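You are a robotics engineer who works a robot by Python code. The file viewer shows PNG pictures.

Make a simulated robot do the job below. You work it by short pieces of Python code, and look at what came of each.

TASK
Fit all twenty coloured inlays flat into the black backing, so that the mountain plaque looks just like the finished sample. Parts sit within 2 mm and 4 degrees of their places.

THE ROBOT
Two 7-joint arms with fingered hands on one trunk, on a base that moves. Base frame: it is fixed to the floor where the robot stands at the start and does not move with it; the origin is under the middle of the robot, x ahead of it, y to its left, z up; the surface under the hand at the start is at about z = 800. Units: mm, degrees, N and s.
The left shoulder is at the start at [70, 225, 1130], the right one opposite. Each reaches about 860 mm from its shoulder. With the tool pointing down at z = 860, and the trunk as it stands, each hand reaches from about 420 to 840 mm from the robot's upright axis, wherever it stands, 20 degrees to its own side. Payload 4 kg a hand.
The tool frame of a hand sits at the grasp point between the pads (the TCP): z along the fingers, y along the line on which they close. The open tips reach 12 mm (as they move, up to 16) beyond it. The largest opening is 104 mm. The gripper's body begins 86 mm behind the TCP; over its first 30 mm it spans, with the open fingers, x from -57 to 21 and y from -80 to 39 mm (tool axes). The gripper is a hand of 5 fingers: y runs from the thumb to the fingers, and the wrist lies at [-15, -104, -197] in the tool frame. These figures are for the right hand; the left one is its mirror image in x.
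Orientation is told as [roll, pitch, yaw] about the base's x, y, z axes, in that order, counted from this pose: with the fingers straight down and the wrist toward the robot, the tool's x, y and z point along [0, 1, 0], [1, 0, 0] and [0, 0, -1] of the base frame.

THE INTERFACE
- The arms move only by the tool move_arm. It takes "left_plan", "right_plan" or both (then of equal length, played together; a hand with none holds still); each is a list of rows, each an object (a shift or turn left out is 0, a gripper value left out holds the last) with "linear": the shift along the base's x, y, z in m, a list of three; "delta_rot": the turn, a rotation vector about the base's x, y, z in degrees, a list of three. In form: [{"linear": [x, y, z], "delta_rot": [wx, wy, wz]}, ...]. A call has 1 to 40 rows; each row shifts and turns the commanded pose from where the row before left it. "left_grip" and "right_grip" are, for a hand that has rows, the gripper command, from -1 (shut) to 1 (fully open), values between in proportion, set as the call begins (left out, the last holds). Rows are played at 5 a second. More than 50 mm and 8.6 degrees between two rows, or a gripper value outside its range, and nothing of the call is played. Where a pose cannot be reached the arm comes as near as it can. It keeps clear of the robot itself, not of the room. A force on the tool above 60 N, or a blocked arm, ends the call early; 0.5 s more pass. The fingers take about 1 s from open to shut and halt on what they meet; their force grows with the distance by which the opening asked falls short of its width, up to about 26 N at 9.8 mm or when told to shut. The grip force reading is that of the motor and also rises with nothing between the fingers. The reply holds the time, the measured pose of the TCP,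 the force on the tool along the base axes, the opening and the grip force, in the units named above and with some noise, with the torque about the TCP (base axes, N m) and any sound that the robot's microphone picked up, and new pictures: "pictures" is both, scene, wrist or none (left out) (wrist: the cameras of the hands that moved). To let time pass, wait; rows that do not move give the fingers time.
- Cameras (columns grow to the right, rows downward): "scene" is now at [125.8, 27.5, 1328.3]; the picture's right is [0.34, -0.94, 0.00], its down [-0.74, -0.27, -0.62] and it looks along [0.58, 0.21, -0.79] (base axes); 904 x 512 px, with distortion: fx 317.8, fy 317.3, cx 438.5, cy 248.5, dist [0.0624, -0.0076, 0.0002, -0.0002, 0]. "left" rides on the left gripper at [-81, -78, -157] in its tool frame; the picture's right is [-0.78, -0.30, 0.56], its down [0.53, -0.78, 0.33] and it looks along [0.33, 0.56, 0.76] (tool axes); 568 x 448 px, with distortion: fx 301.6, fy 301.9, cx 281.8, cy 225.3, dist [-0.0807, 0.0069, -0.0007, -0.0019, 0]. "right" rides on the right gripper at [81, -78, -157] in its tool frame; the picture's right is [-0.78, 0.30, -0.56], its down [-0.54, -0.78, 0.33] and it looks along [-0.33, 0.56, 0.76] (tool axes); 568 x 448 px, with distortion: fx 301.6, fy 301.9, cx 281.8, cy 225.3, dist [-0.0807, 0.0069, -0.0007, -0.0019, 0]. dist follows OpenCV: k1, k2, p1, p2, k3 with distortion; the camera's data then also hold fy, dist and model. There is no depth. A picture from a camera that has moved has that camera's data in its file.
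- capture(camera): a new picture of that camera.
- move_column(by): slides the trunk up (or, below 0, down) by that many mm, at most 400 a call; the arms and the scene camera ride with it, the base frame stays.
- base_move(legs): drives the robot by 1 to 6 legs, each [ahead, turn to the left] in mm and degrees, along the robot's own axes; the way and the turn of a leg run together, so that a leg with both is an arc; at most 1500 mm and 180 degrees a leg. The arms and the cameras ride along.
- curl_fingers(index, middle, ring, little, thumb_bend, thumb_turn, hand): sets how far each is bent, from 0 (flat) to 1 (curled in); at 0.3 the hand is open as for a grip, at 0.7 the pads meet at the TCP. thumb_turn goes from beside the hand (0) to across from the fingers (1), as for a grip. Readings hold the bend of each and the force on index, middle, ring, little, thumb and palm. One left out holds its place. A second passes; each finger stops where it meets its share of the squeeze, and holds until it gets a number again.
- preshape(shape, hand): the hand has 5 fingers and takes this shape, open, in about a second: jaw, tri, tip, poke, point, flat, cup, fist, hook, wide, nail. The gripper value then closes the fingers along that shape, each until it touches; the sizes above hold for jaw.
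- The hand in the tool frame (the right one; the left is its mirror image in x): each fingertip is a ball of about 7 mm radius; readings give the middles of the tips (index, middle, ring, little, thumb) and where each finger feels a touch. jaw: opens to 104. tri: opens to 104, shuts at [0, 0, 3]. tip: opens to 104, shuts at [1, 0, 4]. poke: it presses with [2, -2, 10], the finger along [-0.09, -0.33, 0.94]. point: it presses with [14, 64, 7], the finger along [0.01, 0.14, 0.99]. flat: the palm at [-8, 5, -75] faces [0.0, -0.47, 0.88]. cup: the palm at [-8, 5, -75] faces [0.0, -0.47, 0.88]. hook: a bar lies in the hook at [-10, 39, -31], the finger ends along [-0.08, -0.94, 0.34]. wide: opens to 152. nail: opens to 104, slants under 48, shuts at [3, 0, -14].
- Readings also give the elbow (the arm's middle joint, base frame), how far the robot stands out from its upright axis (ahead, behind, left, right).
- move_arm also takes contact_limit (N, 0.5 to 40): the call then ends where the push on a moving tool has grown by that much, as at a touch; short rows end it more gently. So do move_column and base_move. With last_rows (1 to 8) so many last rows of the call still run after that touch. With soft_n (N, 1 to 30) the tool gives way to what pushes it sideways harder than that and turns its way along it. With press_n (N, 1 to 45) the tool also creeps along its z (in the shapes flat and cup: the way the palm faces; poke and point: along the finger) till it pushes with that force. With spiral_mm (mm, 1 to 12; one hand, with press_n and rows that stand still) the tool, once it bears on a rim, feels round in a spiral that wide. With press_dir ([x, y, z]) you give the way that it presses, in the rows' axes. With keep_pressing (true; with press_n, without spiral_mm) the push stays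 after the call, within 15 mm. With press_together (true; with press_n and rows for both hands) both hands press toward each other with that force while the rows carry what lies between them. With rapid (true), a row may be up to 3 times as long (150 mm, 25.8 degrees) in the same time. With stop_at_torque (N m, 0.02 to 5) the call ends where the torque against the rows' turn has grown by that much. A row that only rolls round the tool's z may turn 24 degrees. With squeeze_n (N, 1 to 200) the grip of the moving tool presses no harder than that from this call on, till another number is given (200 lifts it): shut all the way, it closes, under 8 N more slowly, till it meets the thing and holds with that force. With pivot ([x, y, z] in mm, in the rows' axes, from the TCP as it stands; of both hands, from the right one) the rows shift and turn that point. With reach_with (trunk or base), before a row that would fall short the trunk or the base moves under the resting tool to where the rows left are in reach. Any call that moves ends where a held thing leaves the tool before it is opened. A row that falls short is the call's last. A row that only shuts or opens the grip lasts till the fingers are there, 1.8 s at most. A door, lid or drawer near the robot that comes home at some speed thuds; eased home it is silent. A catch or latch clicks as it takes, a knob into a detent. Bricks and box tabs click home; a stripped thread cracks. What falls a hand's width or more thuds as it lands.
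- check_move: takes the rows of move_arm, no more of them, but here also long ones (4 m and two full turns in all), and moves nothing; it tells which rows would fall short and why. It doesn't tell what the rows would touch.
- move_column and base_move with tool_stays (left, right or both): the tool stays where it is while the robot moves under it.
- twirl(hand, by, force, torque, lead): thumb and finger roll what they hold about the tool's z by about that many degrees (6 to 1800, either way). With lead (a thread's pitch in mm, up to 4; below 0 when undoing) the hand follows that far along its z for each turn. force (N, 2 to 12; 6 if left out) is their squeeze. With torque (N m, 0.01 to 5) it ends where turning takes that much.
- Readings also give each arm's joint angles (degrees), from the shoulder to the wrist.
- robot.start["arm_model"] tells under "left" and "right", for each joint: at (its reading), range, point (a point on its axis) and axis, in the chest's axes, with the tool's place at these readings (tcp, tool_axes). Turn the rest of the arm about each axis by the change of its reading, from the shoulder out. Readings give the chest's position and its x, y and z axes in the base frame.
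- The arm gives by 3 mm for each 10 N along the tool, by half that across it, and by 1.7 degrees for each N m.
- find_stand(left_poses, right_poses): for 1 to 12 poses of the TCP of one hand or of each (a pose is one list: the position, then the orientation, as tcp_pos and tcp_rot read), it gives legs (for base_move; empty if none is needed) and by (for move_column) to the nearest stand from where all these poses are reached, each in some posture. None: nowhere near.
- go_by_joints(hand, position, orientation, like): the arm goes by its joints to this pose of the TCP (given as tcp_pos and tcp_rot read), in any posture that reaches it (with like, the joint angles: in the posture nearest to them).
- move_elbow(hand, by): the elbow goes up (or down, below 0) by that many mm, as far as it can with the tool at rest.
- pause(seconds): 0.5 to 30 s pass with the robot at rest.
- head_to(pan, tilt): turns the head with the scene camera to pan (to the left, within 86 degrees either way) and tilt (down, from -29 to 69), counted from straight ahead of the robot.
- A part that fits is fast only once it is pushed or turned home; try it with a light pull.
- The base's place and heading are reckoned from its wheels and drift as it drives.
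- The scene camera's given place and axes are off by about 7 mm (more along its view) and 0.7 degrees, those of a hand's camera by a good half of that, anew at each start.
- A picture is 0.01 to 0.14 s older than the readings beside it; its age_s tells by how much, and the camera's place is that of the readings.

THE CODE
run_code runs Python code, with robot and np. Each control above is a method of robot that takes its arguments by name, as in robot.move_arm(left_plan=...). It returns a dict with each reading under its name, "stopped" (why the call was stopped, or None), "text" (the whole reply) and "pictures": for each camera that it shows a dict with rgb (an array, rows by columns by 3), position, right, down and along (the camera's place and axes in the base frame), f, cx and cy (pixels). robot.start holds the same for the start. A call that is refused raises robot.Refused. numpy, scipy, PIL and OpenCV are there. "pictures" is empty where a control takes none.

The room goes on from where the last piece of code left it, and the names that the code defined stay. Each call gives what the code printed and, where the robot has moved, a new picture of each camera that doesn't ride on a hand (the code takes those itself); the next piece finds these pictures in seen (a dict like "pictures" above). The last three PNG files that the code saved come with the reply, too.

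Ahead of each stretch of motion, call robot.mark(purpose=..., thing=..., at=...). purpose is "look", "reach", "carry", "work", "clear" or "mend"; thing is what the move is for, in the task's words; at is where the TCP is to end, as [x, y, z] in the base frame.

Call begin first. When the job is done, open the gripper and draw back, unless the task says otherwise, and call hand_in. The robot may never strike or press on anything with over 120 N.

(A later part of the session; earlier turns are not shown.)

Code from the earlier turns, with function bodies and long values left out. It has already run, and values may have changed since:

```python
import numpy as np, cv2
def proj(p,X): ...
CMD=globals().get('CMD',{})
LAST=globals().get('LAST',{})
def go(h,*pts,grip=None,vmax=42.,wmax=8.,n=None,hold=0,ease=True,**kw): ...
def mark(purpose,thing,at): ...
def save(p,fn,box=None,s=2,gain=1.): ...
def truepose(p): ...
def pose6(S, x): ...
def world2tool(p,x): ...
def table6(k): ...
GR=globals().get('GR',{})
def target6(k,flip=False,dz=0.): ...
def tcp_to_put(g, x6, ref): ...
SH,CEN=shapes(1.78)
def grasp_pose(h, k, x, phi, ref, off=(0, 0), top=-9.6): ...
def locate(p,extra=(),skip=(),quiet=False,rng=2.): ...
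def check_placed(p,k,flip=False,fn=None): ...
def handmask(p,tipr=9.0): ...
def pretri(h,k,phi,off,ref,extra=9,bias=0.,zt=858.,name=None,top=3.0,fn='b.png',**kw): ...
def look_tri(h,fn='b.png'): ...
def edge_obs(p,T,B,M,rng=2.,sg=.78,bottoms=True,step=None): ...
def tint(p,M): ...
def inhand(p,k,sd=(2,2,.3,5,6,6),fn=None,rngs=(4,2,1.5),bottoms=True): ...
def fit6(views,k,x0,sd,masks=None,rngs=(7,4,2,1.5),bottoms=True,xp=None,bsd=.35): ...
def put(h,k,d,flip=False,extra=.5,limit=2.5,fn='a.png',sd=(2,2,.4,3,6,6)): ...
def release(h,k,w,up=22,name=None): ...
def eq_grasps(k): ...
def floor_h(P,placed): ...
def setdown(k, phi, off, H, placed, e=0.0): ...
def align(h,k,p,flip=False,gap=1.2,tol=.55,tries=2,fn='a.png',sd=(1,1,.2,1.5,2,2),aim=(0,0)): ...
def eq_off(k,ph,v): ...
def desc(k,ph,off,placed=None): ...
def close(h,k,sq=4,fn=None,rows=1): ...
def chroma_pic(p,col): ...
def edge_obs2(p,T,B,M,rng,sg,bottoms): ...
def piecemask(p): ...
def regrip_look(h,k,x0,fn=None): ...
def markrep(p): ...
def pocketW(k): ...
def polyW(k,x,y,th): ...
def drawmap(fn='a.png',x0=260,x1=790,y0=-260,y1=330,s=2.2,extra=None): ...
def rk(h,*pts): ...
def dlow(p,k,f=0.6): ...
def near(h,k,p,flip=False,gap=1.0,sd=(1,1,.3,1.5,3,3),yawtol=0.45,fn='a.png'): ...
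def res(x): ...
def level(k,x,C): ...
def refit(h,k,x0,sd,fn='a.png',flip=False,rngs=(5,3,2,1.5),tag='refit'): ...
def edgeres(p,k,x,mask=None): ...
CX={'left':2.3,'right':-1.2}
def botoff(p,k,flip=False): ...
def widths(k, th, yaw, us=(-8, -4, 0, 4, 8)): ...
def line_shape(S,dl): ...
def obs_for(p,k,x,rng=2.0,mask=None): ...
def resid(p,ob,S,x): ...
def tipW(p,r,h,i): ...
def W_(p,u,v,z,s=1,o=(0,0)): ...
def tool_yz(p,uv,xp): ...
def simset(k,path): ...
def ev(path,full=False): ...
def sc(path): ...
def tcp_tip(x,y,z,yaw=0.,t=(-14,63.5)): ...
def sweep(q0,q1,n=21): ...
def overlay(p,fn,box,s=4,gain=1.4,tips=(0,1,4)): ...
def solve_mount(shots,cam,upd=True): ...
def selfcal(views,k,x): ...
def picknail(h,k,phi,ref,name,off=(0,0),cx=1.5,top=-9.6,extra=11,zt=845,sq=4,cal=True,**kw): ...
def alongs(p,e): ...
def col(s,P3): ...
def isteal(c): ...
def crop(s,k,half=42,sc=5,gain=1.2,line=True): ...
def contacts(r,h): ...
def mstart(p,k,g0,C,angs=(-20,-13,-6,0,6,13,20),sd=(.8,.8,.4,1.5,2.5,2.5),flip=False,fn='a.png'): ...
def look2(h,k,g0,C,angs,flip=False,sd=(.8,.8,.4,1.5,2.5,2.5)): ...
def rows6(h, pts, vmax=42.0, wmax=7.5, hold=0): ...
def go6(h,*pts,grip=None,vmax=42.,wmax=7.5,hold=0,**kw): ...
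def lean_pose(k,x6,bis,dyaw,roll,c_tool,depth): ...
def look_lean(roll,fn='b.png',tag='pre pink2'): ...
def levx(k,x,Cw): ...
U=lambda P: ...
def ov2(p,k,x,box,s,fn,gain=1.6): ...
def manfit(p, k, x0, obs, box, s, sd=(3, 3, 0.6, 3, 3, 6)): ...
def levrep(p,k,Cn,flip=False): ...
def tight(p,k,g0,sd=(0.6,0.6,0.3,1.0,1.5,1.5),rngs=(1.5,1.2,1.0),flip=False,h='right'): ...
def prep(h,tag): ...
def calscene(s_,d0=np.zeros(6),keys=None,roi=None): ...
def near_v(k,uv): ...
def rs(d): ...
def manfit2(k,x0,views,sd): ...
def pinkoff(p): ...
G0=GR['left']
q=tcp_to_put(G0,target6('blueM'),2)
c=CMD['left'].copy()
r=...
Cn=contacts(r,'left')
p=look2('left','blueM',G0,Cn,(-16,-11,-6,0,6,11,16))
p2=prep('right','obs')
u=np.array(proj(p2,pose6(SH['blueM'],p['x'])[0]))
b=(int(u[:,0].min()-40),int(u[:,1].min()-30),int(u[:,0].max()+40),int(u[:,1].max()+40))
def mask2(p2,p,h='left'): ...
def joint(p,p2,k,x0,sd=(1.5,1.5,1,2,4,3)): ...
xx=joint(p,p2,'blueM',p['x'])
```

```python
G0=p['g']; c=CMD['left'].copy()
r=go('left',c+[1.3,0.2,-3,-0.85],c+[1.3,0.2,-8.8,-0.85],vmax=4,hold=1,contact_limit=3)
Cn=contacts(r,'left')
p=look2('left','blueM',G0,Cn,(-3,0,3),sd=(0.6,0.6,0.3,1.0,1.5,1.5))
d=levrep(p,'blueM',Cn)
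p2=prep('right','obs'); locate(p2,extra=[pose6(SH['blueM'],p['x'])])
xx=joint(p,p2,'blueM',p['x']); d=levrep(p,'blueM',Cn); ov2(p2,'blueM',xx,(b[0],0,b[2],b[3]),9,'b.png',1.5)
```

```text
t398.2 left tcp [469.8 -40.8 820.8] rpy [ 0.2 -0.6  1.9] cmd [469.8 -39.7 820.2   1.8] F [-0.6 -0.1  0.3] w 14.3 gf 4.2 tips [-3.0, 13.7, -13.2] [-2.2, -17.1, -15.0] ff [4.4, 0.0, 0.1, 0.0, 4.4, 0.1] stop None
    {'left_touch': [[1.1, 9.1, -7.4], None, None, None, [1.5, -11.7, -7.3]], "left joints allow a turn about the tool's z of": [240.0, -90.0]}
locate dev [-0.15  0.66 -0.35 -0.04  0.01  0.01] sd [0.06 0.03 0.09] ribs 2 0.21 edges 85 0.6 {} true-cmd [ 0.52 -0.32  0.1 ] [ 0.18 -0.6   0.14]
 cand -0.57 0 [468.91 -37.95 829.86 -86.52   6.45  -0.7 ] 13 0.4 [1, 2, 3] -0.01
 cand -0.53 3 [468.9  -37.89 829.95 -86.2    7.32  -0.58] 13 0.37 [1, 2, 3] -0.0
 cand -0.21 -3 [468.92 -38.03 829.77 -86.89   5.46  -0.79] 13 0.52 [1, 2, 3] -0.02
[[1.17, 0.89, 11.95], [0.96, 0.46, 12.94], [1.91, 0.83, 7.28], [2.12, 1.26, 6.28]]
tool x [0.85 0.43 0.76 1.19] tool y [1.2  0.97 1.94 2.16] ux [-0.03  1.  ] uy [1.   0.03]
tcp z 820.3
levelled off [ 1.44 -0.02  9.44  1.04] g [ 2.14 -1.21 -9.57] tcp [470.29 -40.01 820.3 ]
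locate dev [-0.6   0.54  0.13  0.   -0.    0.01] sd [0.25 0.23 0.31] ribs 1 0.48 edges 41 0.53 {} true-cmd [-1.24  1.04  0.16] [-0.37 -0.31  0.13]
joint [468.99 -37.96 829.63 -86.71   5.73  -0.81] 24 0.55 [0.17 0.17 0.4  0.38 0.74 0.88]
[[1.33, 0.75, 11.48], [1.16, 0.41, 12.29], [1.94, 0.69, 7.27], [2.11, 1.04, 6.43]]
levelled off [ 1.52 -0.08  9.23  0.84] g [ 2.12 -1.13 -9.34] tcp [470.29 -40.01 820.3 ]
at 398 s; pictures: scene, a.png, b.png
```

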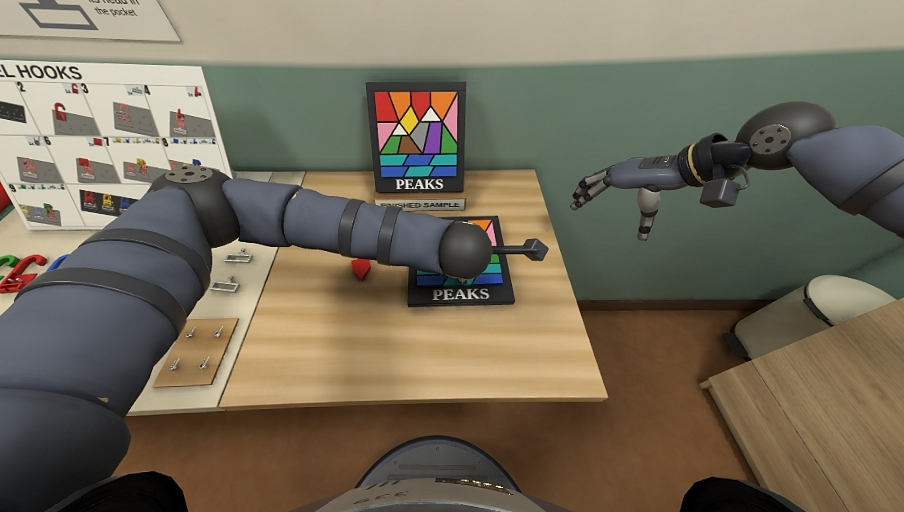

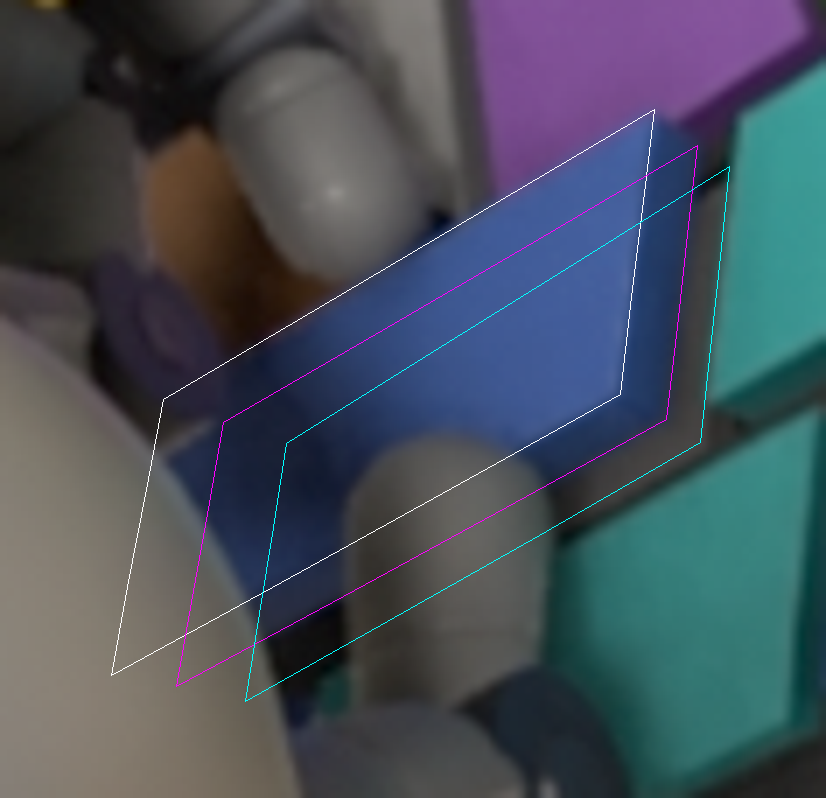

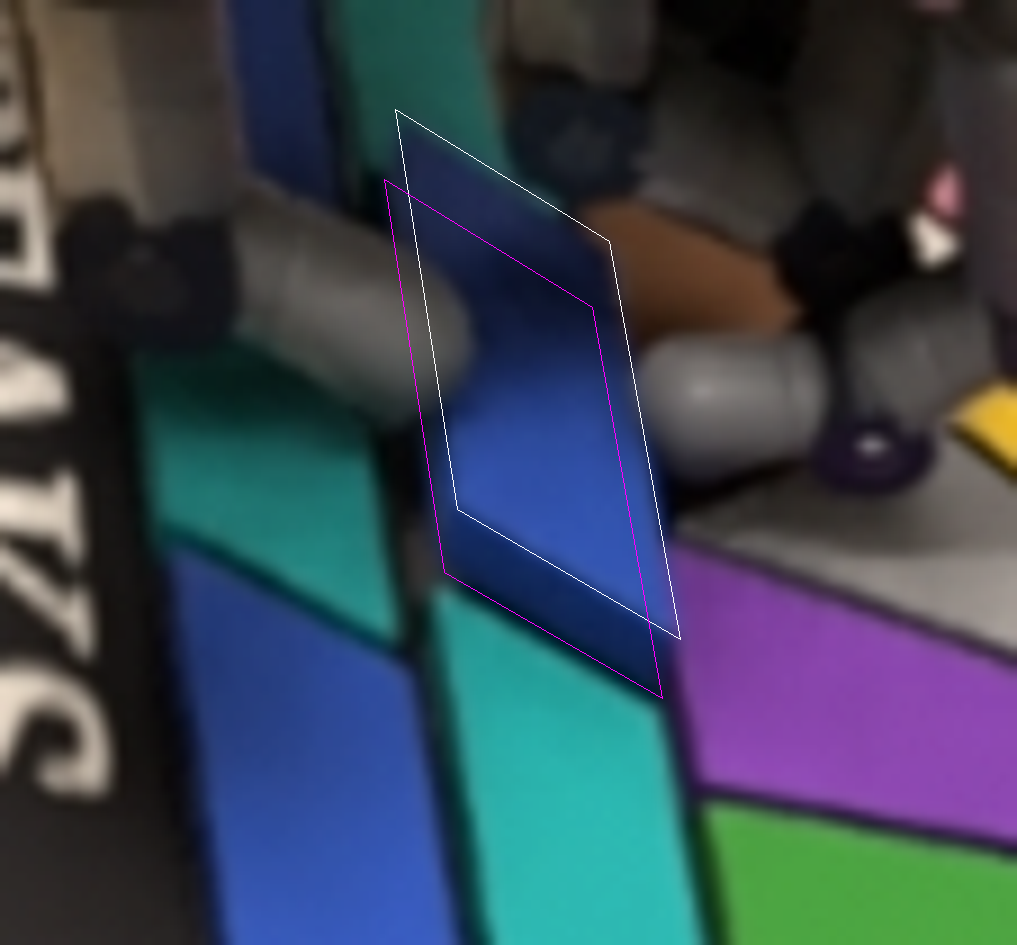

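```python
G0=p['g']; c=CMD['left'].copy()
r=go('left',c+[-1.4,-0.3,-1.2,-0.55],vmax=2,hold=1,contact_limit=3)
Cn=contacts(r,'left')
p=look2('left','blueM',G0,Cn,(-2,0,2),sd=(0.6,0.6,0.3,1.0,1.5,1.5))
p2=prep('right','obs'); locate(p2,extra=[pose6(SH['blueM'],p['x'])])
xx=joint(p,p2,'blueM',p['x']); d=levrep(p,'blueM',Cn)
```

```text
t398.8 left tcp [468.6 -39.2 819.6] rpy [ 0.2 -0.6  1.3] cmd [468.4 -40.  819.    1.2] F [ 0.4  0.1 -0.4] w 14.3 gf 3.7 tips [-3.0, 13.7, -13.2] [-2.2, -17.1, -15.0] ff [4.5, 0.0, 0.0, 0.0, 4.4, 0.0] stop None
    {'left_touch': [[1.4, 8.9, -7.7], None, None, None, [1.6, -11.4, -7.0]], "left joints allow a turn about the tool's z of": [70.0, -90.0]}
locate dev [ 0.35 -0.75 -0.05 -0.02  0.04 -0.03] sd [0.06 0.03 0.09] ribs 2 0.35 edges 85 0.59 {} true-cmd [ 0.95 -0.18  0.03] [ 0.17 -0.61  0.17]
 cand -0.49 0 [468.16 -38.1  828.37 -87.49   6.06  -1.  ] 9 0.17 [1, 2, 3] -0.05
 cand -0.47 2 [468.17 -37.94 828.43 -87.04   7.28  -0.88] 9 0.18 [1, 2, 3] 0.0
 cand -0.44 -2 [468.14 -38.27 828.31 -87.91   4.82  -1.05] 10 0.21 [1, 2, 3] -0.09
[[0.8, 0.53, 10.36], [0.78, 0.47, 11.21], [0.88, 0.75, 5.88], [0.9, 0.82, 5.02]]
tool x [0.51 0.45 0.73 0.8 ] tool y [0.81 0.79 0.9  0.92] ux [-0.02  1.  ] uy [1.   0.02]
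tcp z 819.03
locate dev [-0.59  0.57  0.17  0.01  0.    0.01] sd [0.25 0.23 0.31] ribs 1 0.1 edges 42 0.64 {} true-cmd [-1.19  1.19  0.37] [-0.37 -0.32  0.14]
joint [467.82 -38.27 829.23 -87.02   7.41  -0.77] 21 0.51 [0.15 0.17 0.33 0.41 0.75 0.98]
[[0.25, 0.61, 11.67], [0.14, 0.34, 12.84], [0.66, 0.79, 6.33], [0.77, 1.06, 5.14]]
levelled off [ 0.36 -0.22  8.84  0.54] g [  1.96  -1.35 -10.2 ] tcp [469.32 -40.16 819.03]
at 399 s; pictures: scene, a.png
```

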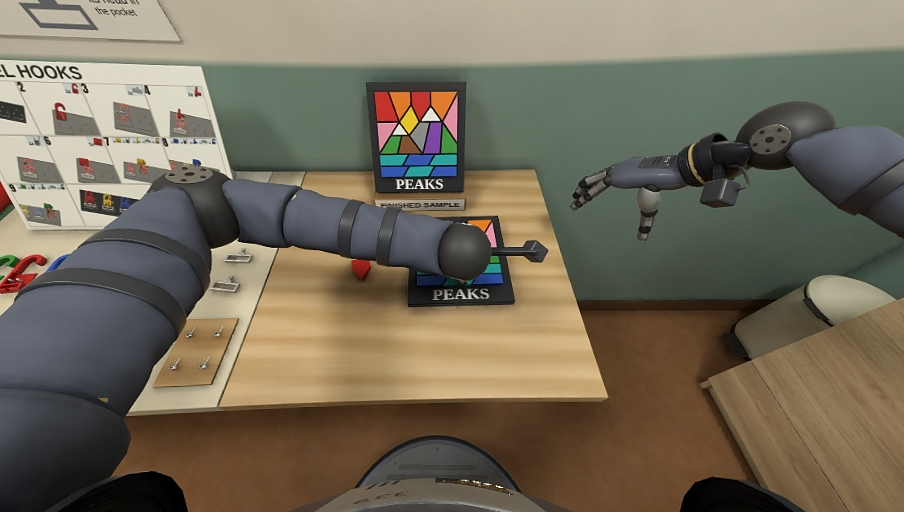

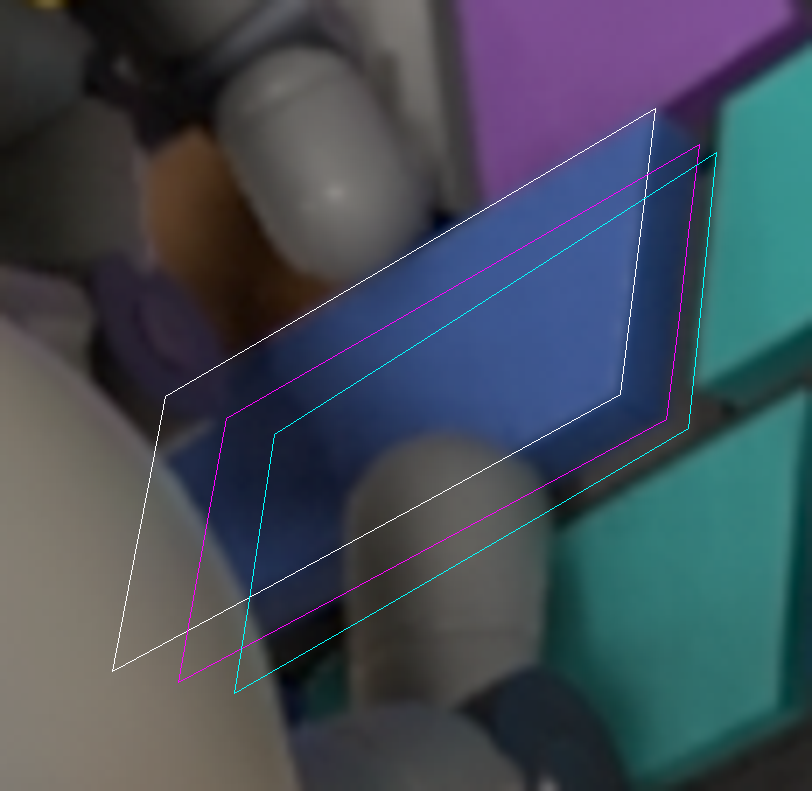

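```python
c=CMD['left'].copy()
r=go('left',c+[-0.7,-0.2,-0.6,0],c+[-0.7,-0.2,-3.0,0],vmax=1.6,hold=1,contact_limit=3)
Cn=contacts(r,'left')
p=look2('left','blueM',G0,Cn,(-4,-2,0,2),sd=(0.6,0.6,0.3,1.0,1.5,1.5))
p2=prep('right','obs'); locate(p2,extra=[pose6(SH['blueM'],p['x'])])
xx=joint(p,p2,'blueM',p['x']); d=levrep(p,'blueM',Cn)
```

```text
t400.0 left tcp [468.8 -38.3 815.1] rpy [ 0.3 -0.6  1.3] cmd [467.7 -40.2 816.    1.2] F [ 0.2  0.5 -0.2] w 14.5 gf 3.9 tips [-3.0, 13.7, -13.2] [-1.6, -17.7, -15.1] ff [3.6, 0.0, 0.0, 0.1, 3.5, 0.0] stop None
    {'left_touch': [[0.8, 8.9, -8.2], None, None, None, [1.6, -10.5, -7.4]], "left joints allow a turn about the tool's z of": [70.0, -90.0]}
locate dev [-0.17  0.07  0.14 -0.04  0.02  0.08] sd [0.06 0.03 0.09] ribs 2 0.3 edges 88 0.6 {} true-cmd [ 1.14  1.65 -0.98] [ 0.18 -0.56  0.19]
 cand 0.17 -2 [467.31 -36.66 824.31 -89.43   3.65  -0.18] 10 0.52 [1, 2, 3] -0.11
 cand 0.22 -4 [467.31 -36.7  824.24 -89.6    3.1   -0.29] 10 0.43 [1, 2, 3] -0.12
 cand 0.34 0 [467.3  -36.6  824.38 -89.19   4.25  -0.02] 10 0.64 [1, 2, 3] -0.09
[[0.49, 1.31, 5.29], [0.87, 1.96, 5.99], [-0.79, 2.02, 2.76], [-1.18, 1.37, 2.05]]
tool x [1.3  1.94 2.04 1.4 ] tool y [ 0.52  0.92 -0.74 -1.14] ux [-0.02  1.  ] uy [1.   0.02]
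tcp z 815.02
locate dev [-0.39  0.74 -0.04  0.01 -0.01  0.04] sd [0.22 0.17 0.26] ribs 1 0.21 edges 47 0.69 {} true-cmd [-0.96  1.26  0.09] [-0.37 -0.32  0.16]
joint [467.6  -36.37 824.27 -90.12   4.    -0.13] 23 0.78 [0.15 0.18 0.34 0.36 0.65 0.87]
[[1.0, 1.53, 5.35], [1.53, 2.41, 6.16], [-0.74, 2.49, 2.61], [-1.27, 1.61, 1.79]]
levelled off [ 0.11  1.41  3.88 -2.56] g [ 2.22 -1.06 -9.25] tcp [468.81 -38.54 815.02]
at 400 s; pictures: scene, a.png
```

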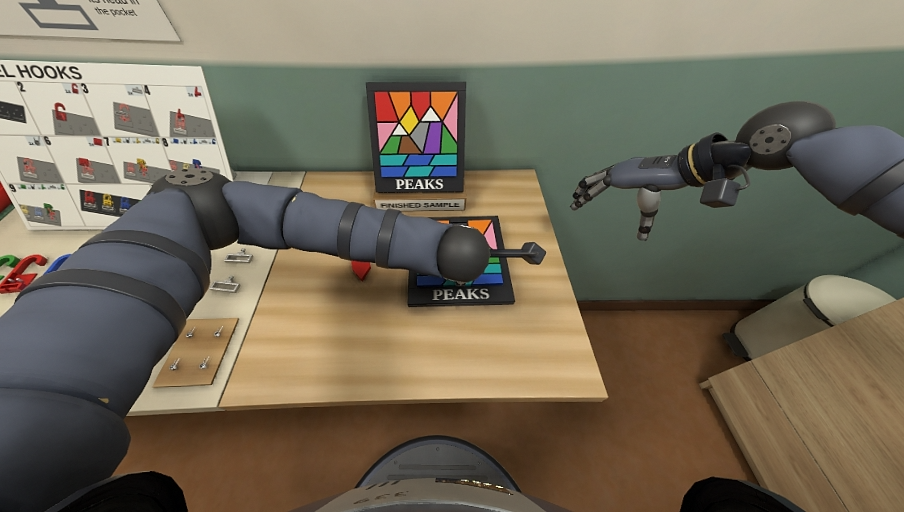

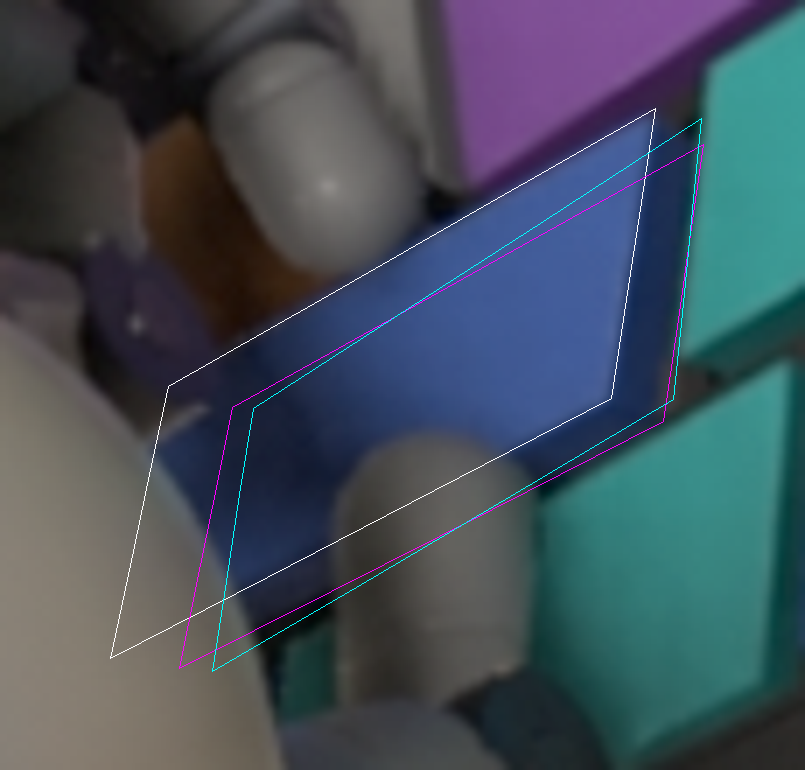

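```python
ov2(p2,'blueM',xx,(70,5,160,95),11,'b.png',2.0); ov2(p,'blueM',xx,(230,220,360,340),8,'a.png',2.0); save(p,'c.png',(230,220,360,340),8,2.2)
```

```text
at 400 s; pictures: b.png, a.png, c.png
```

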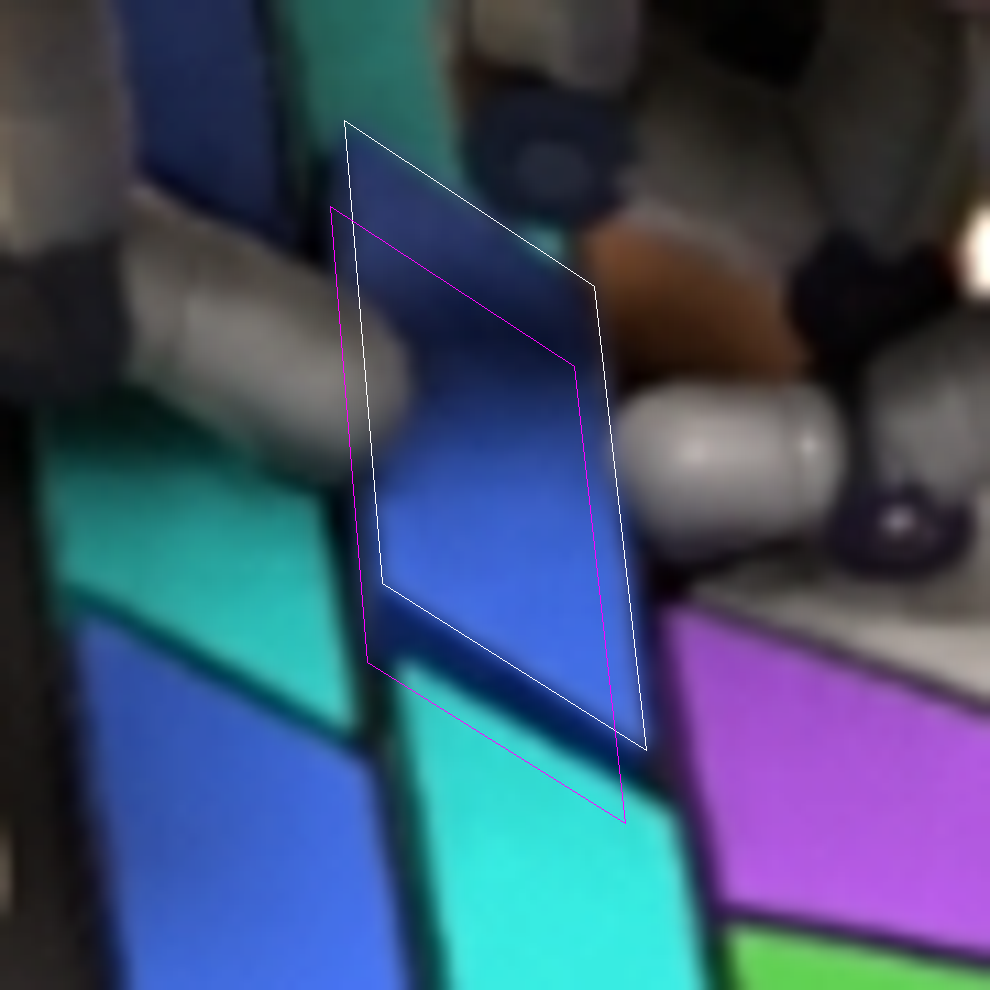

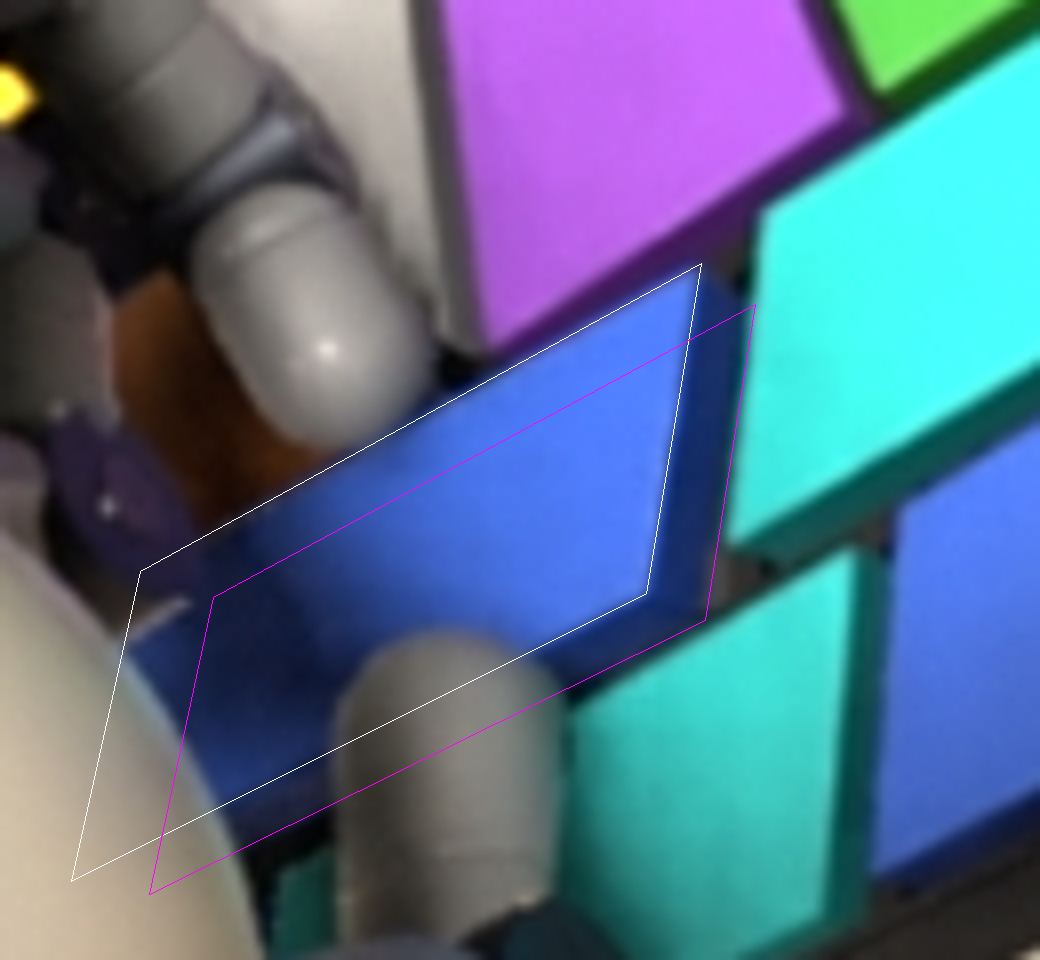

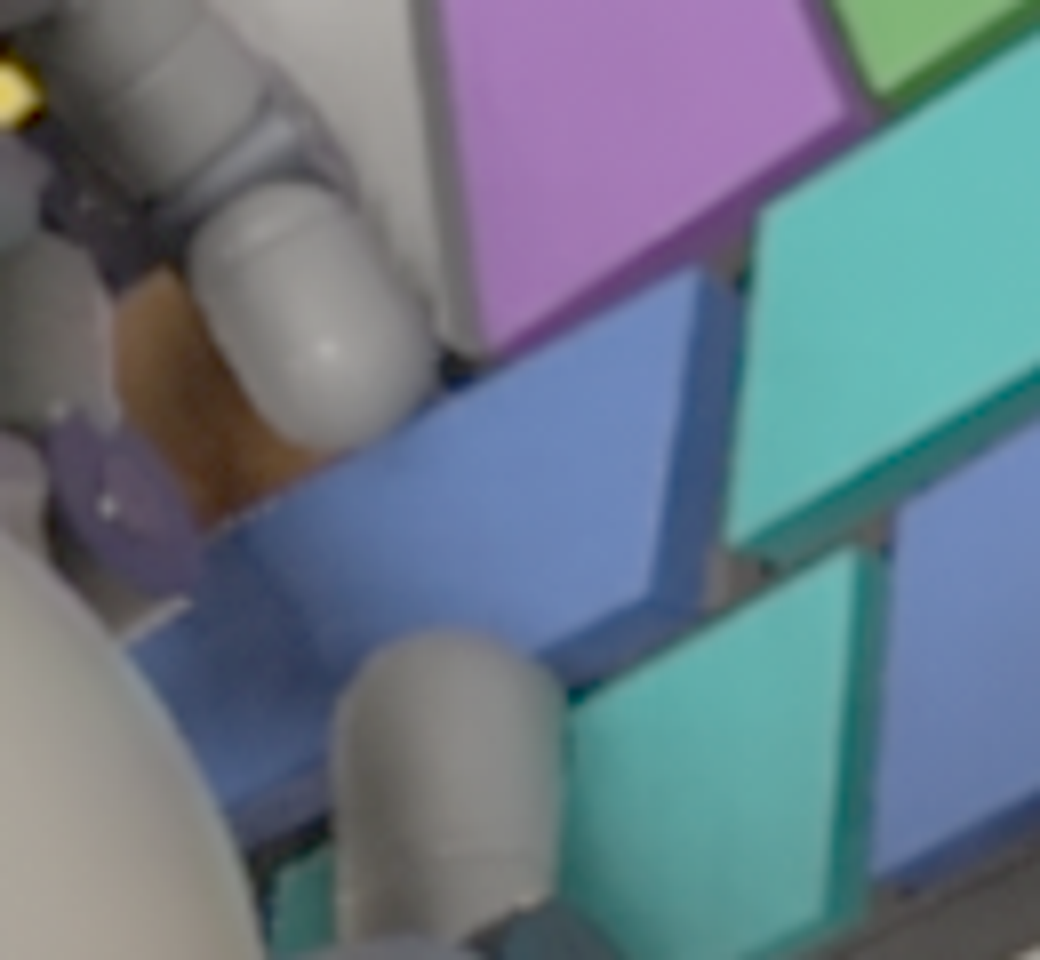

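```python
G0=p['g']; c=CMD['left'].copy()
r=go('left',c+[-0.1,-1.6,0,2.2],vmax=1.6,wmax=1.2,hold=1,contact_limit=3)
Cn=contacts(r,'left')
p=look2('left','blueM',G0,Cn,(-2,0,2),sd=(0.6,0.6,0.3,1.5,1.5,1.5))
p2=prep('right','obs'); locate(p2,extra=[pose6(SH['blueM'],p['x'])])
xx=joint(p,p2,'blueM',p['x']); d=levrep(p,'blueM',Cn); ov2(p2,'blueM',xx,(70,5,160,95),11,'b.png',2.0)
```

```text
t401.2 left tcp [468.4 -40.8 815.7] rpy [ 0.2 -0.6  3.4] cmd [467.6 -41.8 816.    3.4] F [ 0.2 -0.4 -0.7] w 14.5 gf 4.4 tips [-3.0, 13.7, -13.2] [-1.6, -17.7, -15.1] ff [3.6, 0.1, 0.1, 0.1, 3.5, 0.0] stop None
    {'left_touch': [[1.6, 8.8, -7.9], None, None, None, [2.8, -10.9, -7.3]], "left joints allow a turn about the tool's z of": [80.0, -80.0]}
locate dev [-0.08 -0.27 -0.4   0.05 -0.04  0.01] sd [0.03 0.03 0.07] ribs 2 0.34 edges 90 0.81 {} true-cmd [ 1.01  0.75 -0.77] [ 0.23 -0.61  0.01]
 cand -0.35 0 [467.09 -39.05 824.43 -87.65   4.32  -0.66] 8 0.26 [1, 2, 3] -0.1
 cand -0.25 -2 [467.05 -39.27 824.39 -88.08   2.96  -0.61] 8 0.28 [1, 2, 3] -0.15
 cand 0.98 2 [467.3  -38.14 824.49 -86.02   9.69  -0.9 ] 11 0.86 [1, 2, 3] 0.18
[[-0.26, -0.69, 5.74], [-0.25, -0.68, 6.37], [-0.31, -0.54, 2.57], [-0.32, -0.55, 1.93]]
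tool x [-0.67 -0.66 -0.52 -0.53] tool y [-0.3  -0.29 -0.34 -0.36] ux [-0.06  1.  ] uy [1.   0.06]
tcp z 815.23
locate dev [-0.6   0.56  0.16  0.01 -0.01  0.01] sd [0.26 0.23 0.31] ribs 1 0.09 edges 40 0.62 {} true-cmd [-1.2   1.17  0.29] [-0.37 -0.32  0.13]
joint [466.9  -38.78 825.38 -86.72   9.05  -3.83] 22 0.99 [0.2  0.26 0.47 0.48 0.74 1.3 ]
[[-0.34, 0.31, 8.92], [-0.51, -0.02, 9.28], [0.49, 0.64, 1.5], [0.67, 0.97, 1.12]]
levelled off [-0.42 -0.7   5.03  0.83] g [  2.39  -1.43 -10.15] tcp [468.58 -41.04 815.23]
at 401 s; pictures: scene, a.png, b.png
```

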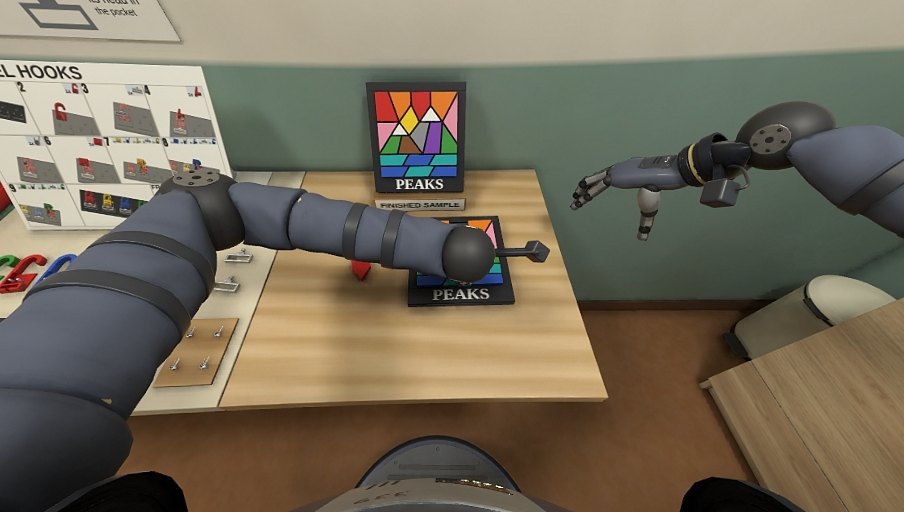

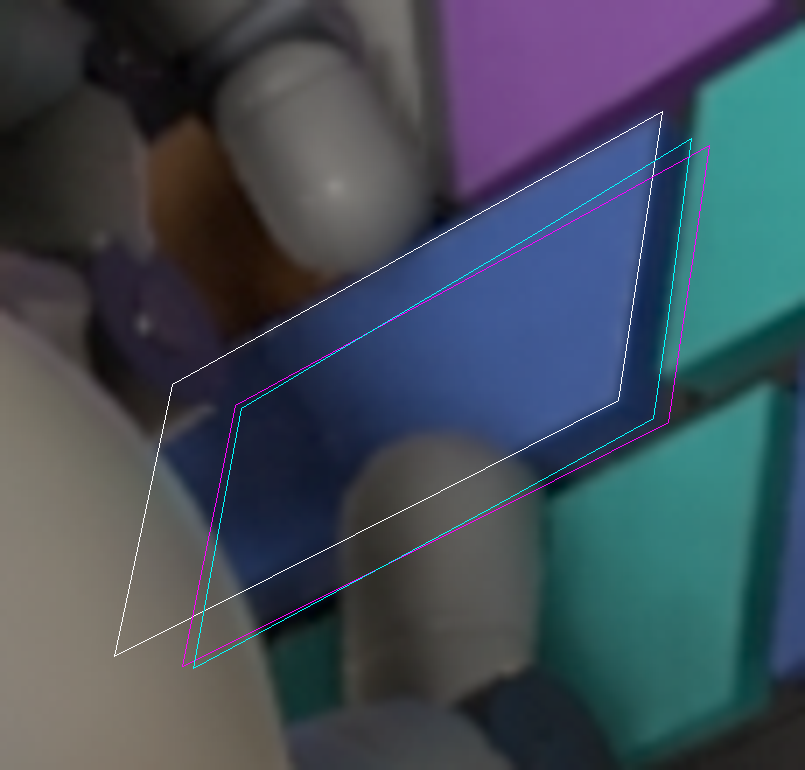

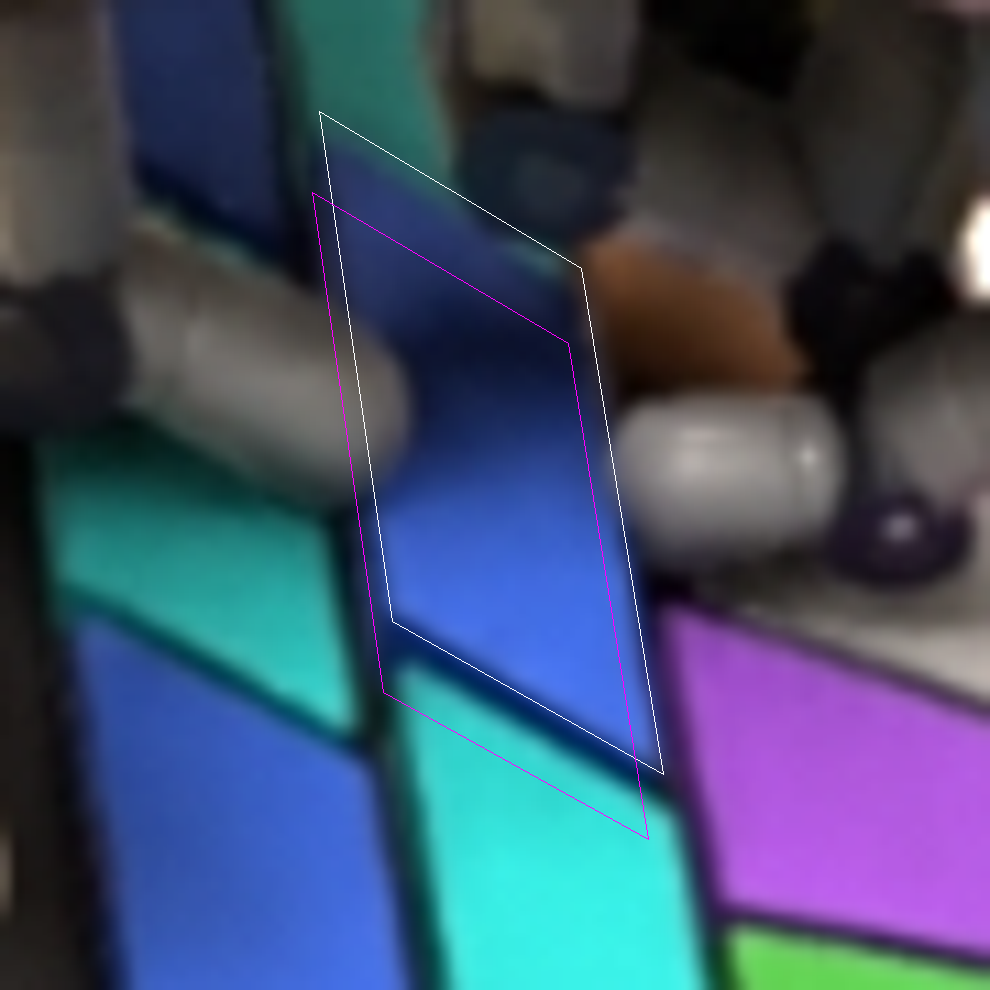

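```python
c=CMD['left'].copy()
r=go('left',c+[0.1,0.3,-1.4,0],vmax=1.6,hold=1,contact_limit=2.5)
Cn=contacts(r,'left')
p=look2('left','blueM',G0,Cn,(-2,0),sd=(0.5,0.5,0.3,1.0,1.0,1.0))
d=levrep(p,'blueM',Cn)
e=np.array(pose6(SH['blueM'],p['x'])[1])-np.array(pose6(SH['blueM'],target6('blueM'))[1])
ok=np.abs(e[:,0]).max()<0.65 and np.abs(e[:,:2]@[0.51,0.86]).max()<0.68; print(ok)
if ok:
    release('left','blueM',30,up=30,name='middle blue')
    p=prep('left','placed'); check_placed(p,'blueM',fn='b.png')
```

```text
t401.8 left tcp [469.3 -42.2 813.8] rpy [ 0.3 -0.6  3.4] cmd [467.7 -41.5 814.6   3.4] F [-0.8 -0.4  0.4] w 14.5 gf 4.2 tips [-3.0, 13.7, -13.2] [-1.6, -17.7, -15.1] ff [3.5, 0.0, 0.0, 0.0, 3.9, 0.0] stop None
    {'left_touch': [[0.8, 9.1, -8.2], None, None, None, [1.6, -12.8, -7.0]], "left joints allow a turn about the tool's z of": [80.0, -80.0]}
locate dev [-0.22  0.44  0.13  0.04 -0.05  0.02] sd [0.03 0.03 0.07] ribs 2 0.5 edges 94 0.78 {} true-cmd [ 1.9   0.23 -0.44] [ 0.27 -0.62 -0.01]
 cand -0.31 0 [467.87 -39.12 823.34 -87.53   4.03  -0.29] 8 0.18 [1, 2, 3] -0.07
 cand -0.23 -2 [467.85 -39.36 823.25 -88.04   2.46  -0.3 ] 8 0.27 [1, 2, 3] -0.12
[[0.41, -0.78, 4.49], [0.41, -0.82, 5.19], [0.43, -0.69, 1.63], [0.44, -0.66, 0.92]]
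tool x [-0.81 -0.84 -0.71 -0.68] tool y [0.37 0.36 0.39 0.4 ] ux [-0.06  1.  ] uy [1.   0.06]
tcp z 814.16
levelled off [ 0.38 -1.33  2.95  0.02] g [ 2.27 -1.48 -9.18] tcp [469.57 -41.25 814.16]
True
locate dev [-0.36  0.24 -0.05 -0.07 -0.01 -0.04] sd [0.06 0.05 0.1 ] ribs 2 0.17 edges 90 0.57 {} true-cmd [-0.31  1.6   0.16] [ 0.17 -0.59 -0.04]
placed blueM flat fit [ 0.1  -0.37 -0.01] 11 0.43 [0, 1, 2, 3] free [ 0.08 -0.39 -0.    0.38  0.69 -0.69] 0.34 [0.37 0.43 0.95 0.57 0.73 1.68]
at 404 s; pictures: scene, a.png, b.png
```

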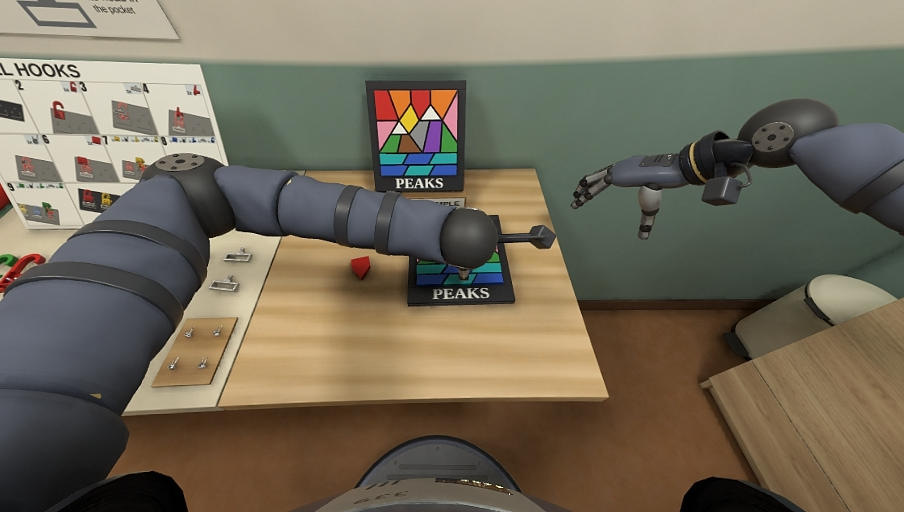

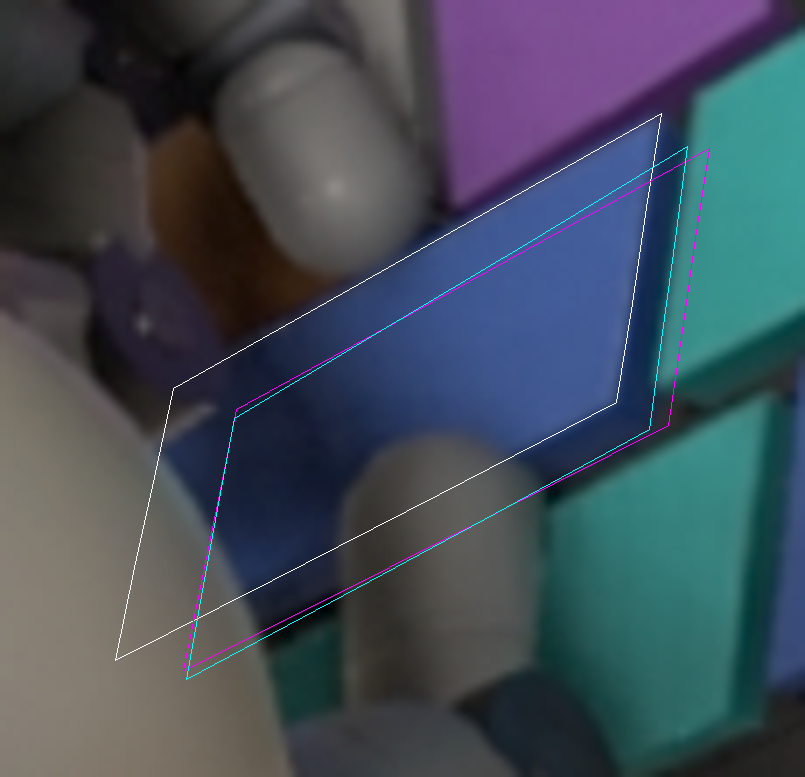

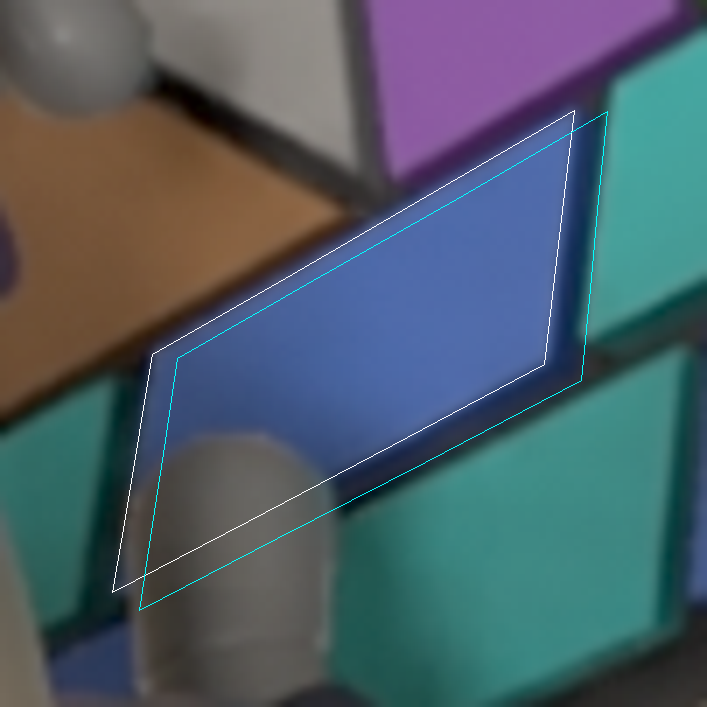

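```python
CX['left']=1.3
qq,w=grasp_pose('left','red2',table6('red2'),179.5,-75,off=(0,4)); print(qq,w,np.array(table6('red2'))[:2])
out=picknail('left','red2',179.5,-75,'red',off=(0,4),cx=1.3,extra=10)
r=LAST['r']; print(r.get('left_touch'), GR['left'][0], CMD['left'])
```

```text
[482.13762251 155.48385869 800.41081477 -74.29596726] 34.89531217979912 [479.19524714 155.97411484]
t407.3 left tcp [481.8 156.9 812.3] rpy [ -0.   -0.5 -74.2] cmd [482.1 155.5 813.  -74.3] F [ 0.2 -0.5  1.3] w 44.6 gf 0.1 tips [-1.7, 30.3, -13.5] [-0.9, -30.9, -14.1] ff [0.0, 0.0, 0.0, 0.0, 0.0, 0.0] stop None
    {"left joints allow a turn about the tool's z of": [160.0, -10.0]}
locate dev [ 0.65  0.15  0.15  0.01 -0.02 -0.  ] sd [0.21 0.25 0.27] ribs 1 0.1 edges 29 0.46 {} true-cmd [ 0.74  1.29 -0.36] [ 0.08 -0.51  0.08]
pick red2 [ 0.43 -0.16 -0.27] {'n': 22, 'rms': 0.72, 'sd': array([0.06, 0.05, 0.05, 0.17, 0.05, 0.05]), 'edges': [0, 1, 2, 3, 4], 'bias': -0.05}
to go [ -0.32  -1.47 -12.23  -0.36] width 34.9
selfcal red2 [[0.05, -0.04], [-0.03, -0.1], [0.05, 0.17], [0.06, 0.16], [-0.09, -0.18]] 15.3 10.4
t408.6 left tcp [481.5 153.7 798.6] rpy [  0.   -0.4 -74.3] cmd [481.8 154.  800.1 -74.3] F [-0.9  0.7  0.6] w 44.6 gf 0.1 tips [-1.7, 30.3, -13.5] [-0.9, -30.9, -14.1] ff [0.0, 0.0, 0.1, 0.0, 0.0, 0.1] stop None
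    {"left joints allow a turn about the tool's z of": [160.0, -10.0]}
t410.1 left tcp [481.3 153.7 799.9] rpy [  0.2  -0.5 -74.2] cmd [481.8 154.  800.1 -74.3] F [0.  2.  2.5] w 30.3 gf 4.4 tips [-2.3, 21.7, -14.1] [-2.1, -23.9, -15.0] ff [4.5, 0.1, 0.0, 0.1, 6.0, 0.0] stop None
    {'left_mean force': [0.16, 0.26, 0.49], 'left_touch': [[0.6, 16.5, -8.8], None, None, None, [1.3, -18.9, -7.6]], "left joints allow a turn about the tool's z of": [160.0, -10.0]}
[[-2.3, 21.7, -14.1], [9.0, -3.5, -51.6]]
locate dev [ 0.64 -0.03  0.33 -0.   -0.    0.03] sd [0.2  0.28 0.28] ribs 1 0.29 edges 20 0.6 {} true-cmd [0.37 0.05 0.31] [ 0.15 -0.47  0.05]
gripped red2 [ 0.03 -1.16 -0.   -0.9   0.04 -0.02] {'n': 12, 'rms': 0.34, 'sd': array([0.11, 0.08, 0.05, 0.27, 0.38, 0.38]), 'edges': [1, 2, 4], 'bias': -0.18} in tool [-2.25 -1.18 -9.64]
[[0.6, 16.5, -8.8], None, None, None, [1.3, -18.9, -7.6]] [-2.25414157 -1.1781046  -9.64392463] [481.81994497 154.01666936 800.07065589 -74.29596726]
at 410 s; pictures: scene, c.png, b.png
```

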